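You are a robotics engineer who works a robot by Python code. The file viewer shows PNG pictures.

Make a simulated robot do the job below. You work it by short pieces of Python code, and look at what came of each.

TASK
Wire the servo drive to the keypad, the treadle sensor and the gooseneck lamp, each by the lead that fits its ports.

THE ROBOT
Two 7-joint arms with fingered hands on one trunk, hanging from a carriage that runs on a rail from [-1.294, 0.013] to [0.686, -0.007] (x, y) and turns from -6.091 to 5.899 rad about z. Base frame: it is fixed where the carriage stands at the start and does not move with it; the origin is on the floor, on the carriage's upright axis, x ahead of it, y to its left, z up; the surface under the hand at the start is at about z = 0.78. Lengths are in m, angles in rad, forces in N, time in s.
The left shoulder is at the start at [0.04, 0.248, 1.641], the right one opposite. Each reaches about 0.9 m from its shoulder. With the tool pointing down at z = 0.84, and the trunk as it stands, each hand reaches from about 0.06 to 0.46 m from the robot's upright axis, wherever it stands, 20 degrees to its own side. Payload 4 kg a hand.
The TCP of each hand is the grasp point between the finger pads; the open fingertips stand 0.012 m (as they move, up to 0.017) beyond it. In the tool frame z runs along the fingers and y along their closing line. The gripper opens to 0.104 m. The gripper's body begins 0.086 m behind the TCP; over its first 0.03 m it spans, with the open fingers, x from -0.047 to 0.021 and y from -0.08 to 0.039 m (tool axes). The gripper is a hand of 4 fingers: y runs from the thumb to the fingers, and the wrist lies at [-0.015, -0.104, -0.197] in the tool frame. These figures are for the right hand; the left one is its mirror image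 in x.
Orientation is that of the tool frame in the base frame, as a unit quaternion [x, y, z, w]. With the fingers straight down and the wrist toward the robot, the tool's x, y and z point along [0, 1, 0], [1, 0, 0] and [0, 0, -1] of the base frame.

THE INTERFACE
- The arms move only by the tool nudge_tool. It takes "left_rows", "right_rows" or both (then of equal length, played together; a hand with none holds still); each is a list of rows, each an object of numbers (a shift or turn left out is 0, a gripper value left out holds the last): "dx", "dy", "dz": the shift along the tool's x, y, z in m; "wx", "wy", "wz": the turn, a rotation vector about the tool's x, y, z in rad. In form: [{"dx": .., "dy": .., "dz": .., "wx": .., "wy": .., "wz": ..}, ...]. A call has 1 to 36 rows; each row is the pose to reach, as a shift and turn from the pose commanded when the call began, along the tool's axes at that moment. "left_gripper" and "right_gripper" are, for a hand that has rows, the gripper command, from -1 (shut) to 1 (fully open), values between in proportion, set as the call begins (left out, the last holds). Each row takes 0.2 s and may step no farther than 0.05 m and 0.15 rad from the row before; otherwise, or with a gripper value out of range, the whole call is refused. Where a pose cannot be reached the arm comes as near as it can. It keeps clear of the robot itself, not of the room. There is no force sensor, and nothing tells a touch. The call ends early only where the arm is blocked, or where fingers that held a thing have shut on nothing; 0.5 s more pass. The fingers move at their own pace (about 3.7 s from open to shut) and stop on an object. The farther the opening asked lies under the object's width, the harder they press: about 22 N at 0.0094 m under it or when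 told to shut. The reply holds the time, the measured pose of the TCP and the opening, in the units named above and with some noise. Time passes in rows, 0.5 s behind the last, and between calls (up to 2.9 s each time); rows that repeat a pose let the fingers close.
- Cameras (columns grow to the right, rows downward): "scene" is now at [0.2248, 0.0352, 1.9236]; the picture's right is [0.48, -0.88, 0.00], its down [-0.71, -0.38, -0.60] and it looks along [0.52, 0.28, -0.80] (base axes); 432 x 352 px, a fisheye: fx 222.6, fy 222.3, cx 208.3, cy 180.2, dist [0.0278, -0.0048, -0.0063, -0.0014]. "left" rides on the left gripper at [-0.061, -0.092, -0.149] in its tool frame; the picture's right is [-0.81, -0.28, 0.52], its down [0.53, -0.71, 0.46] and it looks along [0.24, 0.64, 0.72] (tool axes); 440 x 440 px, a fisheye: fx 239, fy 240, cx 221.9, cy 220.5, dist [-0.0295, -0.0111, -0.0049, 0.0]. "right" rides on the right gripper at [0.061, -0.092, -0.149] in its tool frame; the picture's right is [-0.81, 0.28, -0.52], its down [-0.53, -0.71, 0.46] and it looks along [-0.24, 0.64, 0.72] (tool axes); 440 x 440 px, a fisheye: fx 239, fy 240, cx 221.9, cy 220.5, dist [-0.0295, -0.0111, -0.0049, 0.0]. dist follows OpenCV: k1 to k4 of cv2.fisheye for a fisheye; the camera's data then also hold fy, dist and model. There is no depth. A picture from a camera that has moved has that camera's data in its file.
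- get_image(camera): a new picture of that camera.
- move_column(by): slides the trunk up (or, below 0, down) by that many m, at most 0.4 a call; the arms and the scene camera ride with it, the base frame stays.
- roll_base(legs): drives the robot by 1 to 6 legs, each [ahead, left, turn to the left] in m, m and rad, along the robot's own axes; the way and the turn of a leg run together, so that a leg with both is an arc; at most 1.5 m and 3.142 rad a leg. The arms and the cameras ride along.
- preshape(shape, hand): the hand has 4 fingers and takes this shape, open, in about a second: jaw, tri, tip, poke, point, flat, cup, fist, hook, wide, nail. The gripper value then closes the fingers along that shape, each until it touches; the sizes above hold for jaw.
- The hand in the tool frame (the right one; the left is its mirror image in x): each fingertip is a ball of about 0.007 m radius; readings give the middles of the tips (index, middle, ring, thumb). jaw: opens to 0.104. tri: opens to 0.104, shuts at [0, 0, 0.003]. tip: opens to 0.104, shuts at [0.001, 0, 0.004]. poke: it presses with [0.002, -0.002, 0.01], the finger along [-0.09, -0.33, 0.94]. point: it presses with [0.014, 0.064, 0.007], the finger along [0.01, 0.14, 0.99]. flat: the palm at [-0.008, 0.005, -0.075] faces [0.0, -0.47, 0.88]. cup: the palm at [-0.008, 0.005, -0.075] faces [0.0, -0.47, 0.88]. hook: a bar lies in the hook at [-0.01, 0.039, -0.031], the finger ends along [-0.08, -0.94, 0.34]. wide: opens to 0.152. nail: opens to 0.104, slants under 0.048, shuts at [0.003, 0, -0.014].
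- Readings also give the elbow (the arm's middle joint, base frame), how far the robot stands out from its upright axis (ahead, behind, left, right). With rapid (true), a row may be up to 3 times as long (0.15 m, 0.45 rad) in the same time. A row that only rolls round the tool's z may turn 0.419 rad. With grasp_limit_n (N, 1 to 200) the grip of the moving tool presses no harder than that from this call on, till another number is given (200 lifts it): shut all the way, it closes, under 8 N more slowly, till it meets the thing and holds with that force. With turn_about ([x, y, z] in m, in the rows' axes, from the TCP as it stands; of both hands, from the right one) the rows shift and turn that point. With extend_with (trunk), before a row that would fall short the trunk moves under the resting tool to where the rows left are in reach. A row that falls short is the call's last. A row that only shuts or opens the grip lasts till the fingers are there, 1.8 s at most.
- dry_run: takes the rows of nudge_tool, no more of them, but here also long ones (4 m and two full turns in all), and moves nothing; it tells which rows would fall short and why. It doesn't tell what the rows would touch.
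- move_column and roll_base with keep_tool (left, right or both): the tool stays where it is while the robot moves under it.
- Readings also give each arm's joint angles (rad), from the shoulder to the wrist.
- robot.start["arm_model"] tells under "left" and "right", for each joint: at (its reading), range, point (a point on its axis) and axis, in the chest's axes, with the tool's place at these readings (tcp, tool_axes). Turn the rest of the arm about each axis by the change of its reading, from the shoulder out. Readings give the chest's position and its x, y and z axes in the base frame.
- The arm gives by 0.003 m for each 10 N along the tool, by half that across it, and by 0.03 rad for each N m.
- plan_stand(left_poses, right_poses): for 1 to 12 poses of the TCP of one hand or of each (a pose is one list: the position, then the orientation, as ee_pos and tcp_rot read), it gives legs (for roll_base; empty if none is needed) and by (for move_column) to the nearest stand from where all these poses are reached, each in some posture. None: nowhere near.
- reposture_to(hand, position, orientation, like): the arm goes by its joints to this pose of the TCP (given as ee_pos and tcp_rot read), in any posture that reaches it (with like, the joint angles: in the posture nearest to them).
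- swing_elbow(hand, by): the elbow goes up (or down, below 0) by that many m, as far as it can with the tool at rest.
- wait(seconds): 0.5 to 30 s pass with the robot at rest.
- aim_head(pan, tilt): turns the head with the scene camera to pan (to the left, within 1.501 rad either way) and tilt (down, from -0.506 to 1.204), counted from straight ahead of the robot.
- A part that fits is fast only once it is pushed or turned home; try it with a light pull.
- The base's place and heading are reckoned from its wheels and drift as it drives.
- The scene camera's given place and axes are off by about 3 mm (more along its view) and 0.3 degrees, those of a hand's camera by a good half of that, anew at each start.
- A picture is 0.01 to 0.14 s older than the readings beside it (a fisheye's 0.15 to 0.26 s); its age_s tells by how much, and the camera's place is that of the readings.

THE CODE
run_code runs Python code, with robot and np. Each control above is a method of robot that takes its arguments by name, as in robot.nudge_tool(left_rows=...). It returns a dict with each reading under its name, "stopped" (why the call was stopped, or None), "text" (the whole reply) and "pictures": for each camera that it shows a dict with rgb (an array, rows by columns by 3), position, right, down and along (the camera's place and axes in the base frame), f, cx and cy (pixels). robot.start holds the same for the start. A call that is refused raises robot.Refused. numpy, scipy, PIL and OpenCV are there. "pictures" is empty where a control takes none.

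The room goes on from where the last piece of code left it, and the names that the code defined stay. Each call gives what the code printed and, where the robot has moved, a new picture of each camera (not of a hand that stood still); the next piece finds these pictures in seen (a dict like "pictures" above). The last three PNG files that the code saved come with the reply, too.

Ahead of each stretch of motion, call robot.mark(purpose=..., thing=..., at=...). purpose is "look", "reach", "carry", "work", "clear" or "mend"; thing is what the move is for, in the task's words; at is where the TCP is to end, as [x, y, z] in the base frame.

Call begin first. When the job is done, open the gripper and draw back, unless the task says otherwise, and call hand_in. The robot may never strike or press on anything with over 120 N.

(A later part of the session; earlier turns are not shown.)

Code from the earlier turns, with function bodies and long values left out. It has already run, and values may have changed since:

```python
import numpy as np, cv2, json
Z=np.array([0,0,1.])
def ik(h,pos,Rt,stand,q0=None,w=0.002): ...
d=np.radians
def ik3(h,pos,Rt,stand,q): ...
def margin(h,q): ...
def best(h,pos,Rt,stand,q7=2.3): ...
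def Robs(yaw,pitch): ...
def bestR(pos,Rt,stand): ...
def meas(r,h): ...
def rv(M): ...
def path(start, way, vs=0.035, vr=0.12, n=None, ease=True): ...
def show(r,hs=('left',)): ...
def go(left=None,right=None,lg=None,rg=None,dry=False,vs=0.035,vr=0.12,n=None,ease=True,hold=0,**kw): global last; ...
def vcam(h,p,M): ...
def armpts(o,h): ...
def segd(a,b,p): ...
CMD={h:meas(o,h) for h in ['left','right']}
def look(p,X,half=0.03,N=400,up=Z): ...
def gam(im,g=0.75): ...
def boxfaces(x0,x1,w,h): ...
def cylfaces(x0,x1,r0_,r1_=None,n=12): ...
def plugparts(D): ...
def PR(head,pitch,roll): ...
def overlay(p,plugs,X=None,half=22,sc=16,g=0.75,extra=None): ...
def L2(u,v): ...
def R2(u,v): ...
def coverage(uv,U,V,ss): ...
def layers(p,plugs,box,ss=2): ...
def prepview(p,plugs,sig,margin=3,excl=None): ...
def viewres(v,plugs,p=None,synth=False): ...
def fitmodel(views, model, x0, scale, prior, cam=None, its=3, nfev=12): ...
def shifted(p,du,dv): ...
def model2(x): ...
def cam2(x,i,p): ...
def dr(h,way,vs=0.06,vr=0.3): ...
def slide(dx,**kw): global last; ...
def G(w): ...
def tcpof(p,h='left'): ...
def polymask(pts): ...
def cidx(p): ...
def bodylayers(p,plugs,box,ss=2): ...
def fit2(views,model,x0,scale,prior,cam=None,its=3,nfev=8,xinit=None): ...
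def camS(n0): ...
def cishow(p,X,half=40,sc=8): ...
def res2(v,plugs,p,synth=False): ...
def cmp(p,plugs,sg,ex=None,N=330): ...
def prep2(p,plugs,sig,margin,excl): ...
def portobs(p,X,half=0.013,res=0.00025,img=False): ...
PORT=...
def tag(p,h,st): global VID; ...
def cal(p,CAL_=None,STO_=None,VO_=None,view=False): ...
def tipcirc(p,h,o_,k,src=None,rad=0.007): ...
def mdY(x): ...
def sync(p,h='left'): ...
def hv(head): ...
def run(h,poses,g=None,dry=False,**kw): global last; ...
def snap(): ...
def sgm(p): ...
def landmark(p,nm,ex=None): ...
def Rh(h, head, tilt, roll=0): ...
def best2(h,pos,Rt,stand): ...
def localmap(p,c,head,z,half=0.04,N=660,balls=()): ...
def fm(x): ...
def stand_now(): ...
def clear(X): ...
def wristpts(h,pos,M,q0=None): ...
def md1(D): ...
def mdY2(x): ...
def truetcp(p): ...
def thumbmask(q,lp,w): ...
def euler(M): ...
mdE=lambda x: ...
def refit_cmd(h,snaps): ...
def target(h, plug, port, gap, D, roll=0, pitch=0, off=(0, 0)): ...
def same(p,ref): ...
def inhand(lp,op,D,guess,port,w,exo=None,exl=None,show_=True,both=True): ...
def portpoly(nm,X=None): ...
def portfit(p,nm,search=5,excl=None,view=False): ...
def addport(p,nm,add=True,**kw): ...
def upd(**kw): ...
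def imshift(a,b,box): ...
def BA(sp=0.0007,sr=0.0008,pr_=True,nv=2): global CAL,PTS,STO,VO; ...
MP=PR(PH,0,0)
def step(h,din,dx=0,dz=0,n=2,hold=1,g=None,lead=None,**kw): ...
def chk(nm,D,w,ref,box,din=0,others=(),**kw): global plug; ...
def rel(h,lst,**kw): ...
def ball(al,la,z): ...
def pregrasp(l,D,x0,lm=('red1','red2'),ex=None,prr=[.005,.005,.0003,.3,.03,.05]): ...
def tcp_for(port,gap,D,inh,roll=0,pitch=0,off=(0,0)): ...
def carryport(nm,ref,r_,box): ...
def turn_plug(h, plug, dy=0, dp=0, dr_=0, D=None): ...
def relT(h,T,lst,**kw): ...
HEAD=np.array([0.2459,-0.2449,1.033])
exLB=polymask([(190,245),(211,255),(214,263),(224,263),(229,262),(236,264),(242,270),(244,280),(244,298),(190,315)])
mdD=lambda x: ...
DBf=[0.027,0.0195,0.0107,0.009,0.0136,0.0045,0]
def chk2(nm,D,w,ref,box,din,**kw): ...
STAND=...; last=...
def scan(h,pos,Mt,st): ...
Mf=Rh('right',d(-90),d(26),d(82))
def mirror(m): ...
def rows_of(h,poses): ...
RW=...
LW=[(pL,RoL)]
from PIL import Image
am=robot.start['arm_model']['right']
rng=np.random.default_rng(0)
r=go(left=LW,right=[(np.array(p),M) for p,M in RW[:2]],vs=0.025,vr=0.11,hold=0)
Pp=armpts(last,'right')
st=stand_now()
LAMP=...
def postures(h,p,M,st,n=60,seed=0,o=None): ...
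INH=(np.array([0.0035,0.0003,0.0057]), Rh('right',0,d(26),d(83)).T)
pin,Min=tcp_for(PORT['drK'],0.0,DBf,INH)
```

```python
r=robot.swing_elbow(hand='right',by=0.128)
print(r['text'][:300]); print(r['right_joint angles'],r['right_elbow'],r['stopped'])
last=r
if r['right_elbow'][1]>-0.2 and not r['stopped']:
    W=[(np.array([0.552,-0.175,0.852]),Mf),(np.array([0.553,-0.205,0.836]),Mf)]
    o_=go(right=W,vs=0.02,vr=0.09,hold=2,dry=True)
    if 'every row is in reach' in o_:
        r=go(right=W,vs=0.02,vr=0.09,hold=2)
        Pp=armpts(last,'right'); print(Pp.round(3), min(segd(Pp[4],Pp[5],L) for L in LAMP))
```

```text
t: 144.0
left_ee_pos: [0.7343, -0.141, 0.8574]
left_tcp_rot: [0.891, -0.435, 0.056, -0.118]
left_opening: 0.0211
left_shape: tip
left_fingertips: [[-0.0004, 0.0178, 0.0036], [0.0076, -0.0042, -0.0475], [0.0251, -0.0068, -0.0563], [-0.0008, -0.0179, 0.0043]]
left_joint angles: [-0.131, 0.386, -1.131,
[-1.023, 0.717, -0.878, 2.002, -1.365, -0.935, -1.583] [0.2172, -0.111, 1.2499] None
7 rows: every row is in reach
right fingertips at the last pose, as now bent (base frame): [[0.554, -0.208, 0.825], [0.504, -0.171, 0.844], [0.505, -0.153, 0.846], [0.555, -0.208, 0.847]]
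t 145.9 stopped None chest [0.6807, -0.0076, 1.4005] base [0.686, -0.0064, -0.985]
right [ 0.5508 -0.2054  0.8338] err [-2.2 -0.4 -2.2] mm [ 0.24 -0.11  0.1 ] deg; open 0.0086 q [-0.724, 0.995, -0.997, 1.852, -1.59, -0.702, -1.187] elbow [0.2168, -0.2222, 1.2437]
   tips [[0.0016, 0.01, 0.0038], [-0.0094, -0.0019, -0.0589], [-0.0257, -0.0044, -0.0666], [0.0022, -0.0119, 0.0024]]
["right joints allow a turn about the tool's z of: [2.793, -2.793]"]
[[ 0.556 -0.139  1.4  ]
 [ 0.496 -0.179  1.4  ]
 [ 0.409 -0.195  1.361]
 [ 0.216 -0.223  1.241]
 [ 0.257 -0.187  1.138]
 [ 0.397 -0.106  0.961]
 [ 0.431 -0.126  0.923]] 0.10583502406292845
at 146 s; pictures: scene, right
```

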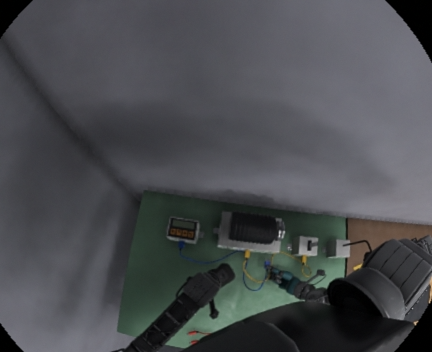

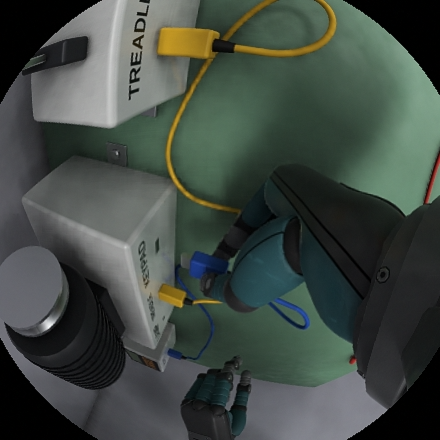

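```python
for zc in (1.40,1.45,1.49):
    sols=postures('right',pin+MP[:,0]*0.005,Min,(st[0],st[1],zc),n=40)
    print('---',zc)
    for s in sols[::max(1,len(sols)//8)]: print(np.round(s[0],2),s[1][3].round(3),round(s[2],3),round(s[3],3))
l43,r43=snap()
print(STAND)
print(addport(r43,'drK',add=False)); print(addport(l43,'drK',add=False))
T=tcpof(r43,'right')
g0=(T[0]+T[1]@INH[0],T[1]@INH[1])
pl=inhand(r43,l43,DBf,g0,PORT['drK'],0.0105,exl=mirror(exLB))
```

```text
--- 1.4
[-1.1  -0.08  0.24  1.82  1.63 -0.59  1.08] [0.359 0.062 1.227] 0.197 0.378
[-1.   -0.35  0.46  1.83  1.42 -0.86  1.06] [0.442 0.082 1.21 ] 0.198 0.419
[-0.82  0.95 -0.75  1.83 -1.69 -0.53 -1.09] [ 0.212 -0.205  1.243] 0.095 0.209
[-0.49  1.07 -1.18  1.83 -1.51 -0.73 -1.1 ] [ 0.229 -0.267  1.236] 0.079 0.196
[-0.21  1.1  -1.52  1.83 -1.42 -0.85 -1.08] [ 0.248 -0.302  1.23 ] 0.08 0.19
[ 0.27  1.05 -2.11  1.83 -1.27 -1.06 -1.02] [ 0.293 -0.354  1.217] 0.098 0.192
[ 0.54  0.91 -2.48  1.83 -1.14 -1.24 -0.95] [ 0.342 -0.388  1.204] 0.123 0.211
[ 0.57  0.89 -2.52  1.83 -1.12 -1.26 -0.94] [ 0.349 -0.391  1.203] 0.127 0.215
--- 1.45
[-0.98 -0.06  0.23  1.62  1.75 -0.58  0.93] [0.366 0.039 1.244] 0.196 0.37
[-0.86 -0.35  0.53  1.62  1.44 -0.88  0.94] [0.457 0.057 1.227] 0.198 0.415
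[-0.69  0.85 -0.83  1.62 -1.83 -0.52 -0.94] [ 0.234 -0.195  1.258] 0.108 0.224
[-0.5   0.93 -1.1   1.62 -1.66 -0.65 -0.98] [ 0.243 -0.236  1.254] 0.097 0.214
[-0.1   0.98 -1.64  1.62 -1.44 -0.87 -0.97] [ 0.274 -0.298  1.244] 0.096 0.207
[ 0.22  0.92 -2.08  1.62 -1.28 -1.05 -0.92] [ 0.314 -0.34   1.234] 0.112 0.211
[ 0.51  0.75 -2.52  1.62 -1.07 -1.27 -0.82] [ 0.379 -0.376  1.22 ] 0.141 0.238
[ 0.51  0.75 -2.52  1.62 -1.07 -1.27 -0.82] [ 0.378 -0.376  1.22 ] 0.141 0.238
--- 1.49
[-0.89  0.08  0.1   1.43  2.06 -0.49  0.7 ] [0.345 0.    1.263] 0.19 0.346
[-0.73 -0.35  0.63  1.43  1.44 -0.91  0.82] [0.471 0.032 1.242] 0.198 0.411
[-0.56  0.78 -0.94  1.43 -1.92 -0.56 -0.81] [ 0.258 -0.197  1.269] 0.117 0.234
[-0.41  0.83 -1.16  1.43 -1.75 -0.66 -0.85] [ 0.265 -0.229  1.266] 0.109 0.228
[-0.02  0.86 -1.75  1.43 -1.44 -0.9  -0.86] [ 0.302 -0.295  1.256] 0.112 0.224
[ 0.26  0.78 -2.18  1.43 -1.23 -1.09 -0.81] [ 0.348 -0.334  1.246] 0.129 0.234
[ 0.45  0.64 -2.52  1.43 -1.04 -1.26 -0.73] [ 0.399 -0.357  1.236] 0.15 0.256
[ 0.45  0.64 -2.52  1.43 -1.04 -1.26 -0.73] [ 0.399 -0.357  1.236] 0.15 0.257
snap 39 tcp [ 0.7324 -0.1405  0.8555] -cmd [-0.51 -1.47 -1.76] [ 0.04  0.04 -0.07]
5
drK right [156.87 245.35] shift [-0.16  4.87] contrast,res [74.7  6.3]
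None
drK left [179.22 119.94] shift [ 0.02 -0.13] contrast,res [103.8   4.3]
None
front(in,+x,up) [-36.43  -1.55  11.03] tip [-27.48  -1.31  10.1 ] yaw,pitch,roll [ 1.5 -5.9  2.2]
front(in,+x,up) [-36.27  -2.22  11.63] tip [-27.29  -1.71  11.51] yaw,pitch,roll [ 3.2 -0.7  2. ]
[5.1, 5.7, 4.3, 4.0] in tool [ 3.4 -0.9  7.3] [0.881 0.051 0.471] [ 0.127 -0.983 -0.131]
at 146 s; pictures: a.png
```

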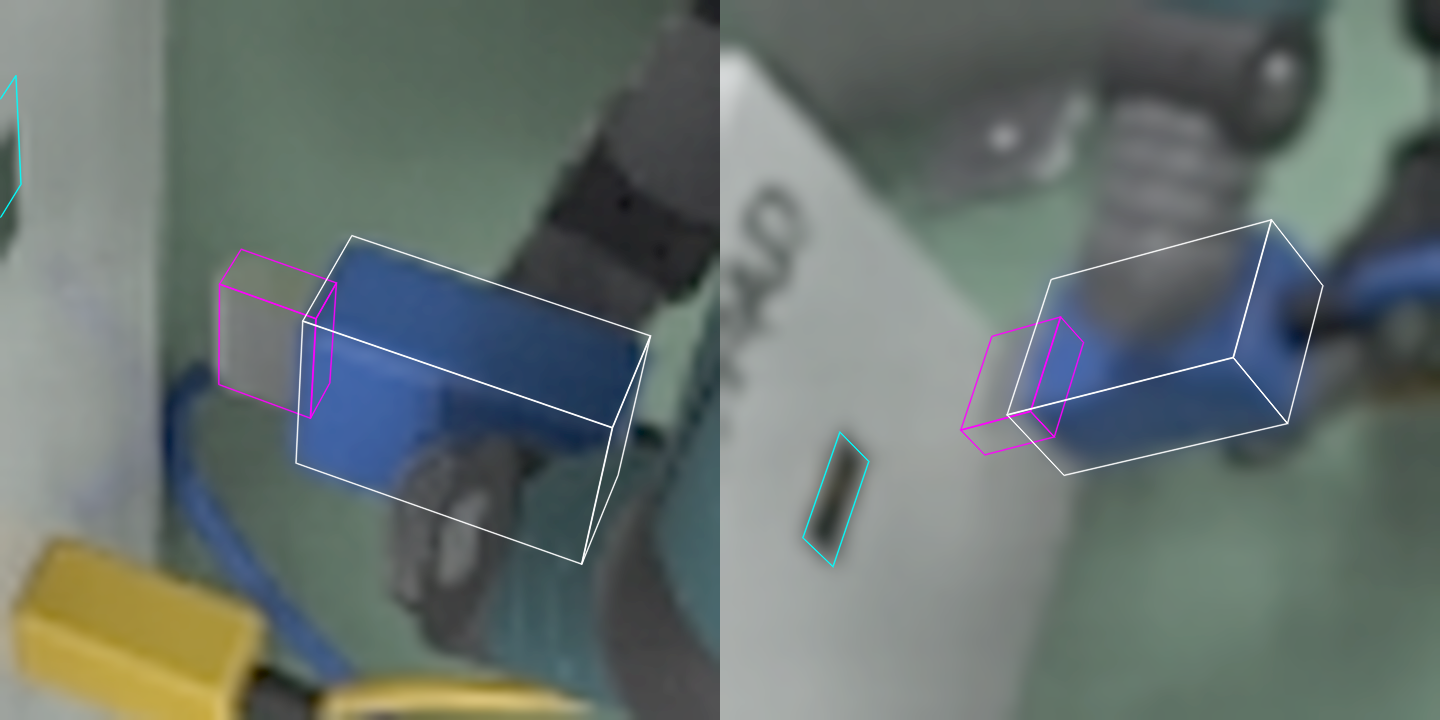

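```python
addport(r43,'drK'); addport(l43,'drK')
upd()
pl=inhand(r43,l43,DBf,pl,PORT['drK'],0.0105,exl=mirror(exLB))
print(PORT['drK'], truetcp(r43)[0]-CMD['right'][0], tcpof(r43,'right')[0]-CMD['right'][0])
```

```text
drK right [156.87 245.35] shift [-0.16  4.87] contrast,res [74.7  6.3]
drK left [179.22 119.94] shift [ 0.02 -0.13] contrast,res [103.8   4.3]
rms px 0.061 max 0.24 last views [[-0.17, 0.43, 0.16, -0.01, -0.0, -0.0], [0.26, -1.33, 0.21, 0.02, 0.0, 0.01]]
left [-0.3   1.   -0.26  0.06  0.05 -0.04] sd [0.35 0.36 0.45 0.06 0.05 0.05]
right [ 1.51 -0.9   3.44  0.03 -0.02 -0.  ] sd [0.36 0.45 0.45 0.06 0.05 0.05]
kp [ 0.8842 -0.2624  0.8249] [0.6 0.8 0.5]
drL [ 0.7092 -0.2609  0.8247] [0.6 0.6 0.4]
drT [ 0.6342 -0.2603  0.8246] [0.6 0.6 0.4]
trd [ 0.4035 -0.258   0.8244] [0.7 0.6 0.5]
lamp [ 0.2436 -0.2562  0.8247] [1.  0.9 0.7]
drK [ 0.5589 -0.2594  0.8245] [0.6 0.5 0.4]
front(in,+x,up) [-35.11  -4.45   8.37] tip [-26.15  -4.4    7.57] yaw,pitch,roll [ 0.3 -5.1  2. ]
front(in,+x,up) [-34.95  -4.47   8.54] tip [-25.96  -4.23   8.08] yaw,pitch,roll [ 1.5 -2.9  3.1]
[5.1, 4.8, 4.1, 3.9] in tool [ 3.7 -0.4  7.4] [0.891 0.066 0.449] [ 0.14  -0.981 -0.134]
[ 0.5589 -0.2594  0.8245] [-0.0033  0.0007 -0.0017] [-0.0024  0.0009 -0.0006]
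at 146 s; pictures: a.png
```

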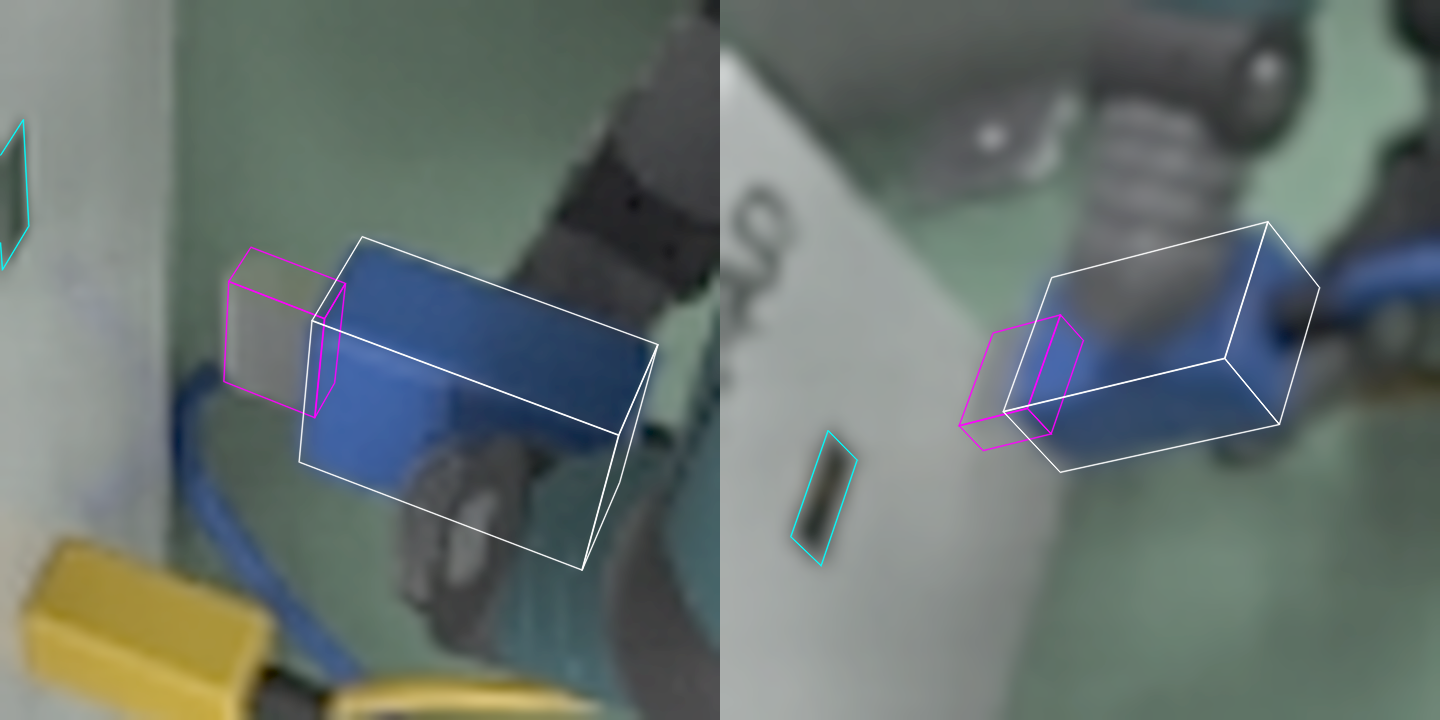

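```python
tg=target('right',pl,PORT['drK'],0.0165,DBf,roll=0,pitch=0,off=(0,0.0005))
print(tg[0]-CMD['right'][0], np.degrees(rv(tg[1]@CMD['right'][1].T)))
r=robot.move_column(by=0.07,keep_tool='both')
last=r
print(r['stopped'],r['right_ee_pos'],r['left_ee_pos'],r['right_elbow'],r['chest position'])
if not r['stopped'] and np.linalg.norm(np.array(r['right_ee_pos'])-CMD['right'][0])<0.006 and abs(tg[0][1]-CMD['right'][0][1])<0.021:
    r=go(right=[tg],vs=0.006,vr=0.04,hold=2)
    Pp=armpts(last,'right'); print(min(segd(Pp[4],Pp[5],L) for L in LAMP))
    l44,r44=snap()
    addport(r44,'drK'); addport(l44,'drK'); upd()
    T0=truetcp(r43); T1=truetcp(r44)
    INHb=(T0[1].T@(pl[0]-T0[0]),T0[1].T@pl[1])
    pl=inhand(r44,l44,DBf,(T1[0]+T1[1]@INHb[0],T1[1]@INHb[1]),PORT['drK'],0.0105,exl=mirror(exLB))
```

```text
[ 0.0046 -0.0184 -0.0092] [-4.0101  2.5512 -0.7816]
None [0.5519, -0.2049, 0.8337] [0.734, -0.1408, 0.8569] [0.2431, -0.2013, 1.2669] [0.6807, -0.0075, 1.4706]
t 149.1 stopped None chest [0.6806, -0.0075, 1.4705] base [0.686, -0.0064, -0.985]
right [ 0.5563 -0.224   0.8236] err [-1.3 -0.6 -3.2] mm [-0.1   0.04 -0.13] deg; open 0.0082 q [-0.588, 0.787, -1.007, 1.525, -1.695, -0.672, -1.107] elbow [0.2534, -0.1919, 1.2564]
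   tips [[0.0016, 0.01, 0.0038], [-0.0094, -0.0019, -0.0589], [-0.0257, -0.0044, -0.0666], [0.0015, -0.0117, 0.0022]]
["right joints allow a turn about the tool's z of: [2.094, -1.571]"]
0.1285915534373366
snap 40 tcp [ 0.7323 -0.1406  0.8555] -cmd [-0.64 -1.59 -1.75] [ 0.04  0.05 -0.07]
drK right [173.27 255.38] shift [0.62 0.54] contrast,res [60.8  3.7]
drK left [179.03 119.91] shift [-0.11 -0.53] contrast,res [82.6  2.8]
rms px 0.061 max 0.24 last views [[0.14, 0.42, 0.22, -0.01, 0.0, -0.0], [-0.33, -0.26, -0.03, 0.0, -0.0, 0.0]]
left [-0.31  1.04 -0.26  0.05  0.06 -0.03] sd [0.35 0.35 0.45 0.06 0.05 0.05]
right [ 1.47 -0.97  3.39  0.02 -0.01  0.  ] sd [0.35 0.43 0.45 0.06 0.05 0.05]
kp [ 0.8841 -0.2623  0.825 ] [0.6 0.8 0.5]
drL [ 0.7091 -0.2608  0.8248] [0.5 0.5 0.4]
drT [ 0.6341 -0.2602  0.8248] [0.5 0.5 0.4]
trd [ 0.4035 -0.2579  0.8245] [0.6 0.6 0.5]
lamp [ 0.2436 -0.256   0.8248] [0.9 0.9 0.7]
drK [ 0.5589 -0.2592  0.8247] [0.5 0.4 0.4]
front(in,+x,up) [-17.03   0.75   0.34] tip [-8.03  0.8   0.36] yaw,pitch,roll [ 0.3  0.1 -2.1]
front(in,+x,up) [-16.84   0.54   0.86] tip [-7.86  0.71  1.34] yaw,pitch,roll [1.1 3.1 1. ]
[5.1, 4.5, 3.8, 3.8] in tool [ 3.6 -1.8  6.1] [0.887 0.042 0.459] [ 0.117 -0.984 -0.137]
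at 149 s; pictures: scene, right, a.png
```

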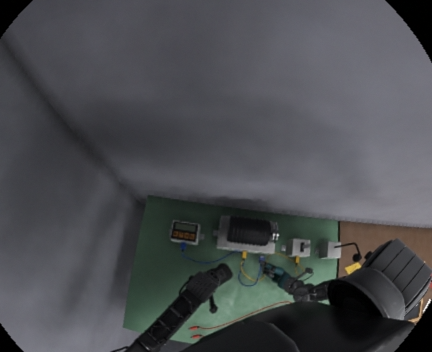

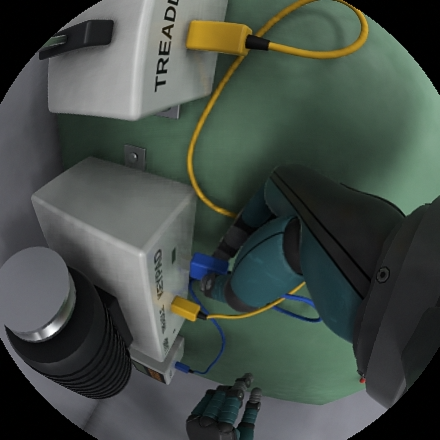

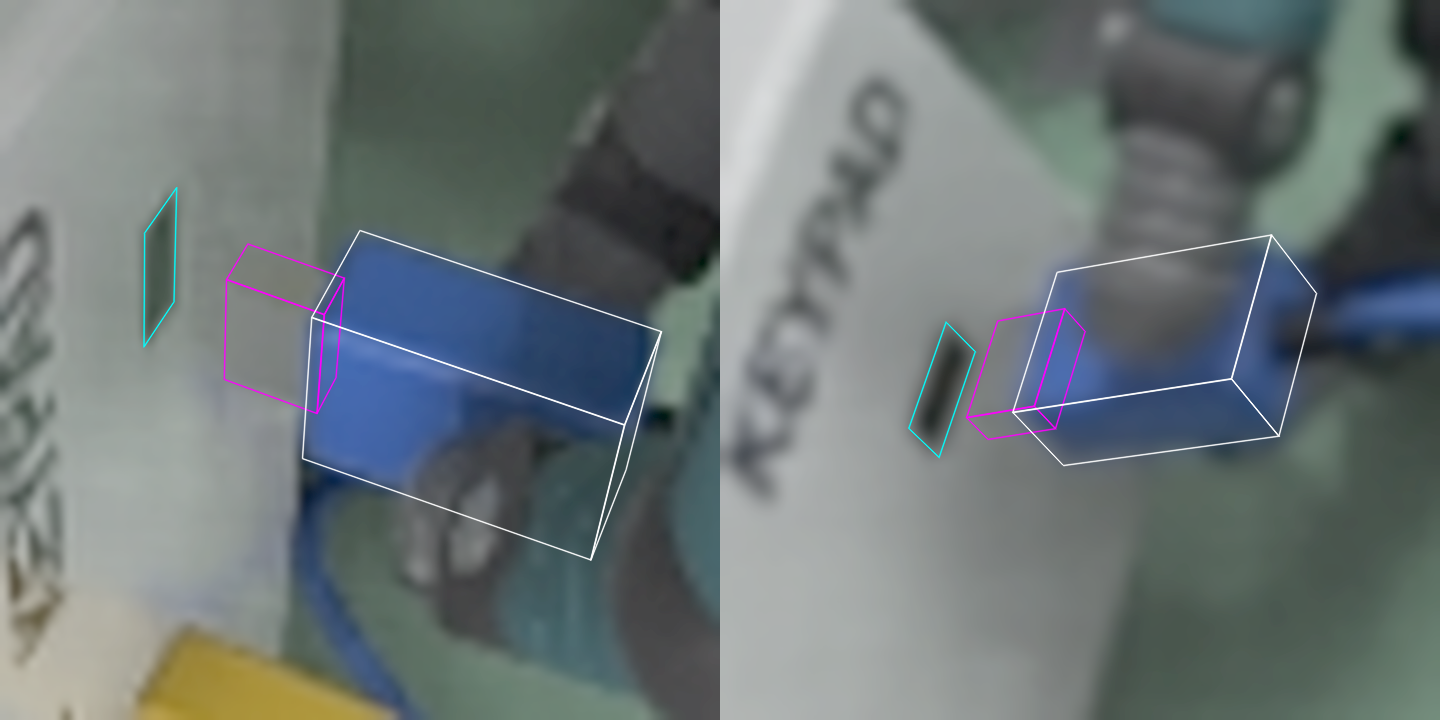

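```python
robot.mark(purpose='work',thing='press the keypad lead plug into the servo drive',at=[0.556,-0.241,0.825])
def chkR(D,nm,w,pl_prev,r_prev,exl=None,exo=None,ports=True):
    l,r_=snap()
    T0=tcpof(r_prev,'right'); T1=tcpof(r_,'right')
    ih=(T0[1].T@(pl_prev[0]-T0[0]),T0[1].T@pl_prev[1])
    if ports:
        try: addport(r_,nm,add=False)
        except Exception as e: print(e)
    p=inhand(r_,l,D,(T1[0]+T1[1]@ih[0],T1[1]@ih[1]),PORT[nm],w,exl=exl,exo=exo)
    print('tcp moved',(MP.T@(T1[0]-T0[0])*1000).round(1),'lag',(MP.T@(CMD['right'][0]-T1[0])*1000).round(1),last['chest axes'][2])
    return l,r_,p
print('lag',(MP.T@(CMD['right'][0]-tcpof(r44,'right')[0])*1000).round(1))
r=rel('right',[(2,-0.6,-0.5),(5,-0.6,-0.5),(7.5,-0.6,-0.5),(9.5,-0.6,-0.4),(11,-0.6,-0.3),(11,-0.6,-0.3)])
l45,r45,pl=chkR(DBf,'drK',0.0105,pl,r44,exl=mirror(exLB),ports=False)
```

```text
lag [0.9 1.9 3.3]
t 150.8 stopped None chest [0.6806, -0.0076, 1.4705] base [0.686, -0.0064, -0.985]
right [ 0.5544 -0.2348  0.8256] err [-2.5 -0.4 -0.9] mm [-0.05 -0.03 -0.07] deg; open 0.0081 q [-0.581, 0.803, -1.0, 1.534, -1.686, -0.658, -1.1] elbow [0.251, -0.1998, 1.2578]
   tips [[0.0044, 0.0093, 0.0037], [-0.0094, -0.0019, -0.0589], [-0.0257, -0.0044, -0.0666], [-0.0017, -0.009, 0.0016]]
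   chest [[0.5543, -0.8323, 0.0001], [0.8323, 0.5543, -0.0001], [0.0001, 0.0001, 1.0]]
snap 41 tcp [ 0.7332 -0.1387  0.8558] -cmd [ 0.31  0.3  -1.42] [ 0.03 -0.01  0.01]
front(in,+x,up) [-10.1    0.99   6.53] tip [-1.34  1.13  8.62] yaw,pitch,roll [ 1.  13.5 -7.2]
front(in,+x,up) [-10.47   0.79   6.21] tip [-1.59  1.28  7.58] yaw,pitch,roll [ 3.2  8.7 -7.3]
[3.9, 4.8, 3.7, 4.2] in tool [ 2.2 -3.6  6.2] [ 0.885 -0.127  0.448] [-0.086 -0.99  -0.111]
tcp moved [ 8.7 -1.3  2. ] lag [3.2 2.6 1. ] [0.0001, 0.0001, 1.0]
at 151 s; pictures: scene, right, a.png
```

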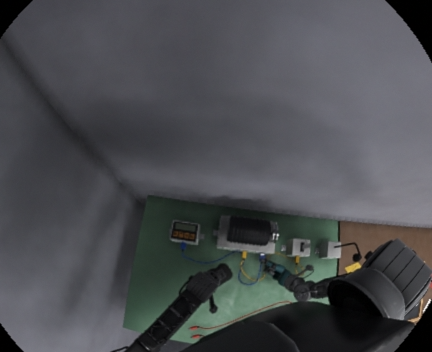

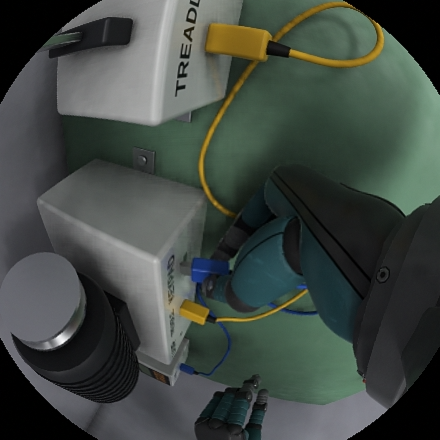

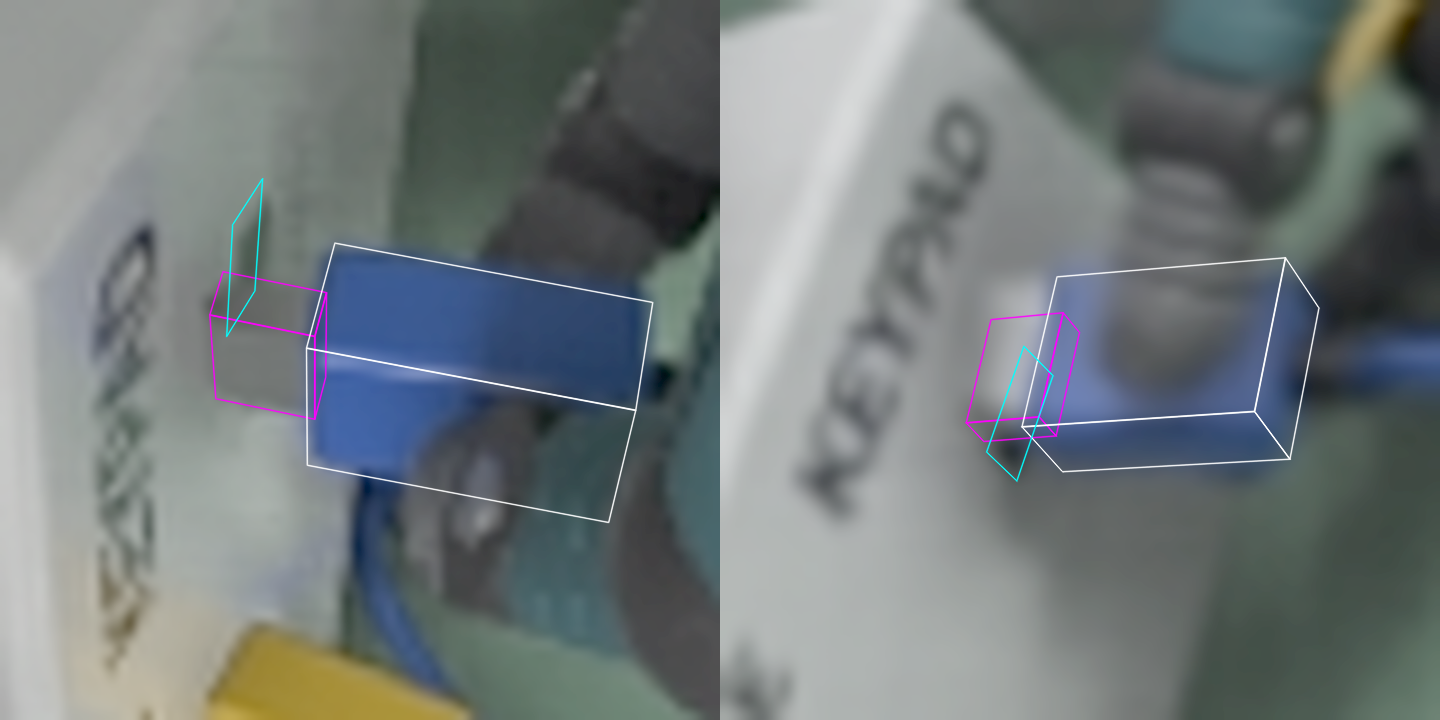

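```python
robot.mark(purpose='mend',thing='line the keypad lead plug up with the servo drive port',at=[0.555,-0.228,0.823])
r=rel('right',[(-4,0.3,-0.5),(-7,0.7,-2.0),(-7,0.7,-2.5),(-7,0.7,-2.5)])
l46,r46,pl=chkR(DBf,'drK',0.0105,pl,r45,exl=mirror(exLB),ports=False)
addport(r46,'drK'); addport(l46,'drK'); upd(pr_=False)
pl=inhand(r46,l46,DBf,pl,PORT['drK'],0.0105,exl=mirror(exLB))
```

```text
t 152.5 stopped None chest [0.6807, -0.0074, 1.4705] base [0.686, -0.0064, -0.985]
right [ 0.5578 -0.2275  0.8222] err [ 0.1 -0.1 -1.8] mm [-0.08 -0.15 -0.17] deg; open 0.0071 q [-0.579, 0.784, -1.009, 1.515, -1.698, -0.668, -1.096] elbow [0.2516, -0.1928, 1.2545]
   tips [[0.0019, 0.0104, 0.0037], [-0.0094, -0.0019, -0.0589], [-0.0248, -0.0033, -0.0657], [0.0009, -0.0115, 0.0028]]
   chest [[0.5543, -0.8323, 0.0], [0.8323, 0.5543, 0.0001], [-0.0001, -0.0001, 1.0]]
snap 42 tcp [ 0.7334 -0.1389  0.856 ] -cmd [ 0.49  0.11 -1.3 ] [ 0.   -0.02  0.02]
front(in,+x,up) [-14.36   0.58  -1.33] tip [-5.36  0.47 -1.33] yaw,pitch,roll [-0.7 -0.  -3.6]
front(in,+x,up) [-14.51   1.07  -1.8 ] tip [-5.53  1.21 -2.35] yaw,pitch,roll [ 0.9 -3.5  0.1]
[5.2, 5.4, 3.7, 3.9] in tool [ 4.1 -2.1  6. ] [0.883 0.1   0.459] [ 0.159 -0.983 -0.091]
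tcp moved [-6.1  1.7 -3.8] lag [2.3 1.6 2.3] [-0.0001, -0.0001, 1.0]
drK right [176.65 259.98] shift [1.9  2.57] contrast,res [50.9  6. ]
drK left [179.15 119.89] shift [0.38 0.08] contrast,res [79.   4.2]
rms px 0.062 max 0.25 last views [[-0.27, -0.01, -0.06, 0.0, -0.01, -0.0], [-1.02, -1.33, 0.03, 0.02, -0.01, 0.01]]
front(in,+x,up) [-12.31  -0.34  -2.29] tip [-3.31 -0.4  -2.34] yaw,pitch,roll [-0.4 -0.3 -3.3]
front(in,+x,up) [-12.51   0.03  -2.56] tip [-3.53  0.28 -3.09] yaw,pitch,roll [ 1.6 -3.4  0.5]
[5.2, 4.8, 3.7, 4.0] in tool [ 4.1 -1.9  6.1] [0.879 0.101 0.467] [ 0.163 -0.982 -0.096]
at 153 s; pictures: scene, right, a.png
```

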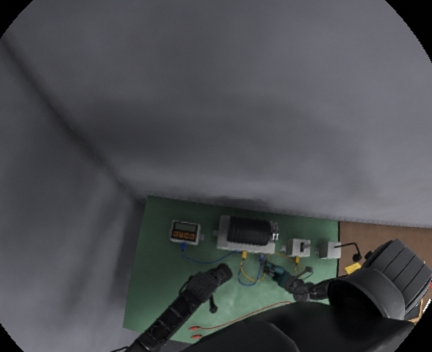

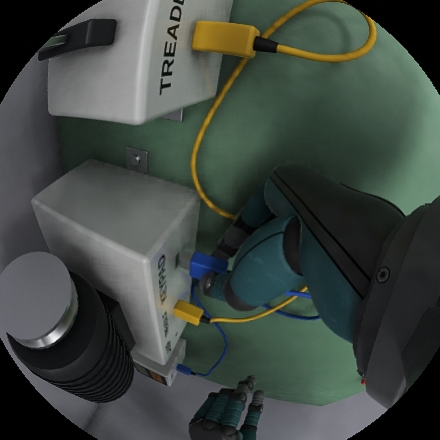

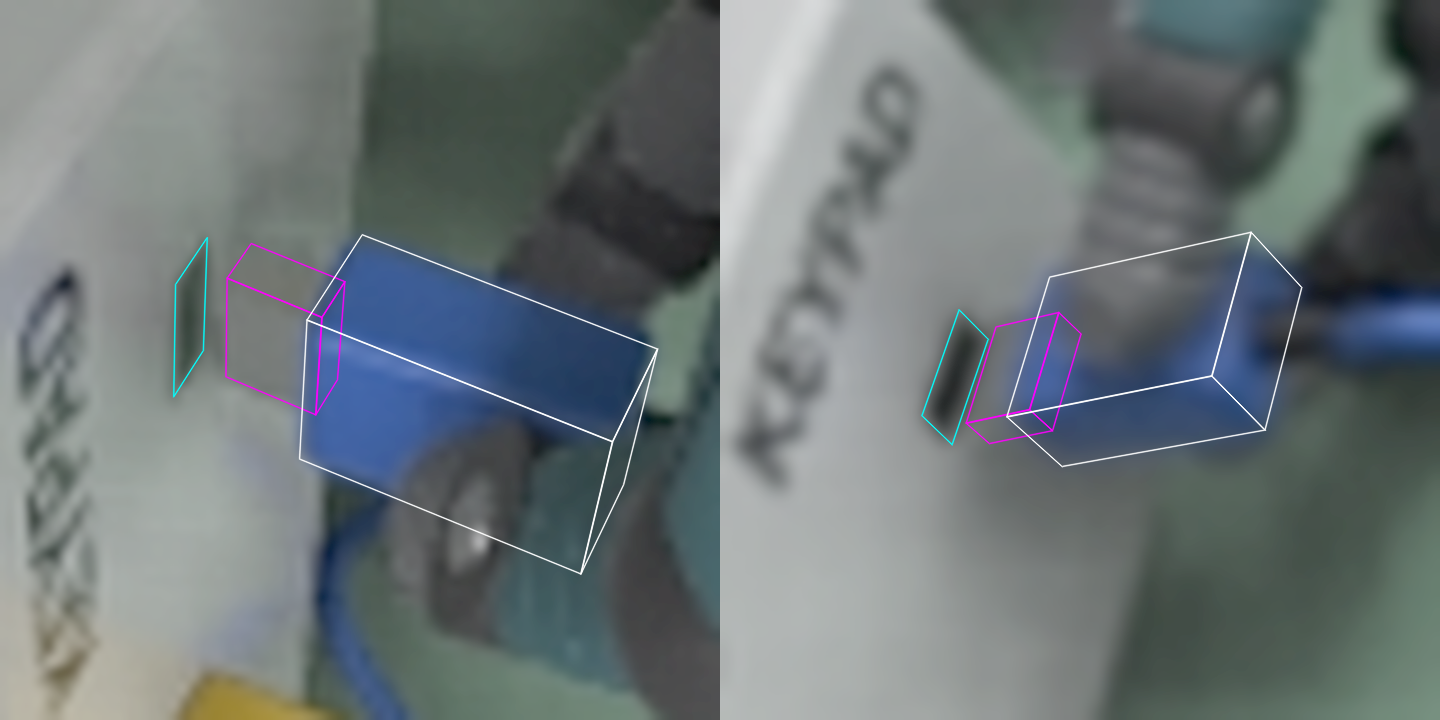

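```python
import cv2
from scipy.optimize import least_squares
from scipy.spatial.transform import Rotation as Rot
print([k for k in r44.keys()])
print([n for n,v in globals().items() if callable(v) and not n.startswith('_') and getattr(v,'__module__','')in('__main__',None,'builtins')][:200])
c=cal(r44,view=True); print({k:v for k,v in c.items() if k!='rgb'})
```

```text
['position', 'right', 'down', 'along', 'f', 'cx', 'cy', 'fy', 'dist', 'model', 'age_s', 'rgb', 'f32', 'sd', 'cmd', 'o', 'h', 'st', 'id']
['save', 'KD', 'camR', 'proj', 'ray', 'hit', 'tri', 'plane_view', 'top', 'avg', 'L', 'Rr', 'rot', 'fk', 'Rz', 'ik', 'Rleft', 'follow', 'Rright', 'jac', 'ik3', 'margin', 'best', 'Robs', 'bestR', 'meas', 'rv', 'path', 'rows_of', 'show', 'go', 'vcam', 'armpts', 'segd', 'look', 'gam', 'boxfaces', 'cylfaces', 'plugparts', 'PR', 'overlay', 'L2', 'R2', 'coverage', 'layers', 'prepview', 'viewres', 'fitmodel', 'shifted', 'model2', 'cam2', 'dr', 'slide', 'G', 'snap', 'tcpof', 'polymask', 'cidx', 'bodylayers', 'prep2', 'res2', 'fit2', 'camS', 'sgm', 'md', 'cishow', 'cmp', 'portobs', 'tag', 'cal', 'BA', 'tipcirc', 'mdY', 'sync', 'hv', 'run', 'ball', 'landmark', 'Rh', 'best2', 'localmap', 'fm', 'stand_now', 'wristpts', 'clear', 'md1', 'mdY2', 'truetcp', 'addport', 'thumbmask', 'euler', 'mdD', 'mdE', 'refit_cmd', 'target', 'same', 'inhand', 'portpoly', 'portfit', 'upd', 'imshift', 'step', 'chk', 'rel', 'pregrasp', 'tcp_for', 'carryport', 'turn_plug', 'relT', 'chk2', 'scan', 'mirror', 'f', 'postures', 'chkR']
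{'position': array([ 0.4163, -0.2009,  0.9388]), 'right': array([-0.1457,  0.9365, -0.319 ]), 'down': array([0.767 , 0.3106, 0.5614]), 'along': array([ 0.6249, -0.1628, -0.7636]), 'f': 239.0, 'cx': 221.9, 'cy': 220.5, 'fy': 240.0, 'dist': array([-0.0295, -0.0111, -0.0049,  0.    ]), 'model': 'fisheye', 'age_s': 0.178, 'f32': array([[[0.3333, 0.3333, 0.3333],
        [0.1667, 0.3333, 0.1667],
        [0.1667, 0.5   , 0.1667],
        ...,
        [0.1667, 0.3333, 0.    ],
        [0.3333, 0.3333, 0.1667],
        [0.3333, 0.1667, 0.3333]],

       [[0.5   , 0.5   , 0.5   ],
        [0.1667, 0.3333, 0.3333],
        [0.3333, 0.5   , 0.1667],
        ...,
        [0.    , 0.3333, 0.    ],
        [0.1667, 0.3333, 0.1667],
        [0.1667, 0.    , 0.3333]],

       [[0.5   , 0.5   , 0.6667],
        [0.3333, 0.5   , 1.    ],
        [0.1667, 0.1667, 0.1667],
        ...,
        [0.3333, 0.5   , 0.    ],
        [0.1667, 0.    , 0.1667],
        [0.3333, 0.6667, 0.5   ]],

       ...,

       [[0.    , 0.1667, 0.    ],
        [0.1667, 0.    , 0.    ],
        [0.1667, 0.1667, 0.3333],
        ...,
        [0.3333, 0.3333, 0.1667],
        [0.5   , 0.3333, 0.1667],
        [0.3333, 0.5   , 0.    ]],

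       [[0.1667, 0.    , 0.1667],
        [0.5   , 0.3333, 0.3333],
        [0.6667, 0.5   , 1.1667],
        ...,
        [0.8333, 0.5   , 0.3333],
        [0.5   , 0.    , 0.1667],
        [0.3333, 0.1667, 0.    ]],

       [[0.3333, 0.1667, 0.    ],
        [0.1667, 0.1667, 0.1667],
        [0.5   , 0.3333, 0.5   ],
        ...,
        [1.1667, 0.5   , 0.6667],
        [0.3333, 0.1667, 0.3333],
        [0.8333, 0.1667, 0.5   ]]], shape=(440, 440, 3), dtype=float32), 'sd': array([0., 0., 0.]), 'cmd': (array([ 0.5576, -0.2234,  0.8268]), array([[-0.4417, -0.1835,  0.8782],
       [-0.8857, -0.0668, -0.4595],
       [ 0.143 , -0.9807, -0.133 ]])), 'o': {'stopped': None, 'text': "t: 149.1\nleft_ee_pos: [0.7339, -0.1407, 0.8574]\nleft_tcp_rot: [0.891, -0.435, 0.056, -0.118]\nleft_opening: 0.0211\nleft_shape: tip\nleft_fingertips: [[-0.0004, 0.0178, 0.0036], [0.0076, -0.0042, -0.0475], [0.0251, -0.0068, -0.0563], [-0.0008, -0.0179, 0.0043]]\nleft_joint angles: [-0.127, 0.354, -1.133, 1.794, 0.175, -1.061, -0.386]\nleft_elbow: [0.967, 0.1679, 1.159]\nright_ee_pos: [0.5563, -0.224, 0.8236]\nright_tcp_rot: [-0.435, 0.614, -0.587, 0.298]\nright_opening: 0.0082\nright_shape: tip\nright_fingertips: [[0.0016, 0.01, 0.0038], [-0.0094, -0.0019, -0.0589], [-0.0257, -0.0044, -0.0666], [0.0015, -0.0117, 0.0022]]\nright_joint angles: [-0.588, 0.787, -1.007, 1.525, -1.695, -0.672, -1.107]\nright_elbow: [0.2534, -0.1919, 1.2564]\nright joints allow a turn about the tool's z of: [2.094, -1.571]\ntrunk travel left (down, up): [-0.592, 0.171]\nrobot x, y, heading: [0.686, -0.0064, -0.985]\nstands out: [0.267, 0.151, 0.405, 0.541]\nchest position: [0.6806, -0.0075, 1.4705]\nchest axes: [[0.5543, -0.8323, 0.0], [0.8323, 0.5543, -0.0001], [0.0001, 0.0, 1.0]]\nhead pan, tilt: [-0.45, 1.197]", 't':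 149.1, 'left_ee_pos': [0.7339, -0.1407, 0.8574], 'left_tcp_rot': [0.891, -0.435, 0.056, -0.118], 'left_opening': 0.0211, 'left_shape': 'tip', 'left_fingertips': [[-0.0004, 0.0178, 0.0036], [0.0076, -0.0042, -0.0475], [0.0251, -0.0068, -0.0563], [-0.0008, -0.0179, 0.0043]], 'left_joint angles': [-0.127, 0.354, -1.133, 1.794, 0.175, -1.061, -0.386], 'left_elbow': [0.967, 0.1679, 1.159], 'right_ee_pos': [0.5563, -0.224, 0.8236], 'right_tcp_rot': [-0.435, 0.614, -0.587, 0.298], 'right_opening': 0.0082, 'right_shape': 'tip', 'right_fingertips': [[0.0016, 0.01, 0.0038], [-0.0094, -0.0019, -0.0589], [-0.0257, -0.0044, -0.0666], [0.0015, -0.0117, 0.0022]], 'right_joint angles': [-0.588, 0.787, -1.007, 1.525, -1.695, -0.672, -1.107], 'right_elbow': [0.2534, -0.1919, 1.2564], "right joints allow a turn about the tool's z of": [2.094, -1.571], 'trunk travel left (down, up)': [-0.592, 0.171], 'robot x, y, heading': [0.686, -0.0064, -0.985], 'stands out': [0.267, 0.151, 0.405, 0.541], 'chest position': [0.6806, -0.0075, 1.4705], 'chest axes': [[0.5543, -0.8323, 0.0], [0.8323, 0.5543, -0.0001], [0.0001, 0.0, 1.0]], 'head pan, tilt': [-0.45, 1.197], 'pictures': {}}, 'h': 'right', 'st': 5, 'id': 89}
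at 153 s; pictures: none, as the robot has not moved
```

```python
def KD_(c): return np.array([[c['f'],0,c['cx']],[0,c['fy'],c['cy']],[0,0,1.]]),np.array(c['dist'],float)
def RC_(c): return np.stack([c['right'],c['down'],c['along']],1)
def rays_(c,uv):
    uv=np.asarray(uv,float).reshape(-1,2)
    x=(uv[:,0]-c['cx'])/c['f']; y=(uv[:,1]-c['cy'])/c['fy']; td=np.hypot(x,y); k=c['dist']; t=td.copy()
    for _ in range(12): t=td/(1+k[0]*t**2+k[1]*t**4+k[2]*t**6+k[3]*t**8)
    s=np.sin(t)/np.maximum(td,1e-9)
    return np.stack([x*s,y*s,np.cos(t)],1)@RC_(c).T
def proj_(c,X,pos=None,R=None):
    pos=c['position'] if pos is None else pos; R=RC_(c) if R is None else R
    Y=(np.asarray(X,float).reshape(-1,3)-pos)@R
    rr=np.hypot(Y[:,0],Y[:,1]); t=np.arctan2(rr,Y[:,2]); k=c['dist']
    td=t*(1+k[0]*t**2+k[1]*t**4+k[2]*t**6+k[3]*t**8)/np.maximum(rr,1e-12)
    return np.stack([c['cx']+c['f']*Y[:,0]*td,c['cy']+c['fy']*Y[:,1]*td],1)
def faceview(c,x0,x1,z0,z1,res=0.0004,pos=None,R=None):
    xs=np.arange(x1,x0,-res); zs=np.arange(z1,z0,-res)
    XX,ZZ=np.meshgrid(xs,zs)
    P0=PORT['drK']; X=P0+((XX-P0[0])[...,None]*MP[:,1])+((ZZ-P0[2])[...,None]*Z)
    uv=proj_(c,X,pos,R).reshape(XX.shape+(2,)).astype(np.float32)
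    return cv2.remap(c['f32'],uv[...,0],uv[...,1],cv2.INTER_CUBIC)
ims=[faceview(cal(p,view=True),0.35,0.68,0.78,0.88,res=0.00025) for p in (r44,r45,r46,l46)]
Image.fromarray(np.clip(np.vstack(ims)*1.3,0,255).astype(np.uint8)).save('f.png')
```

```text
at 153 s; pictures: f.png
```

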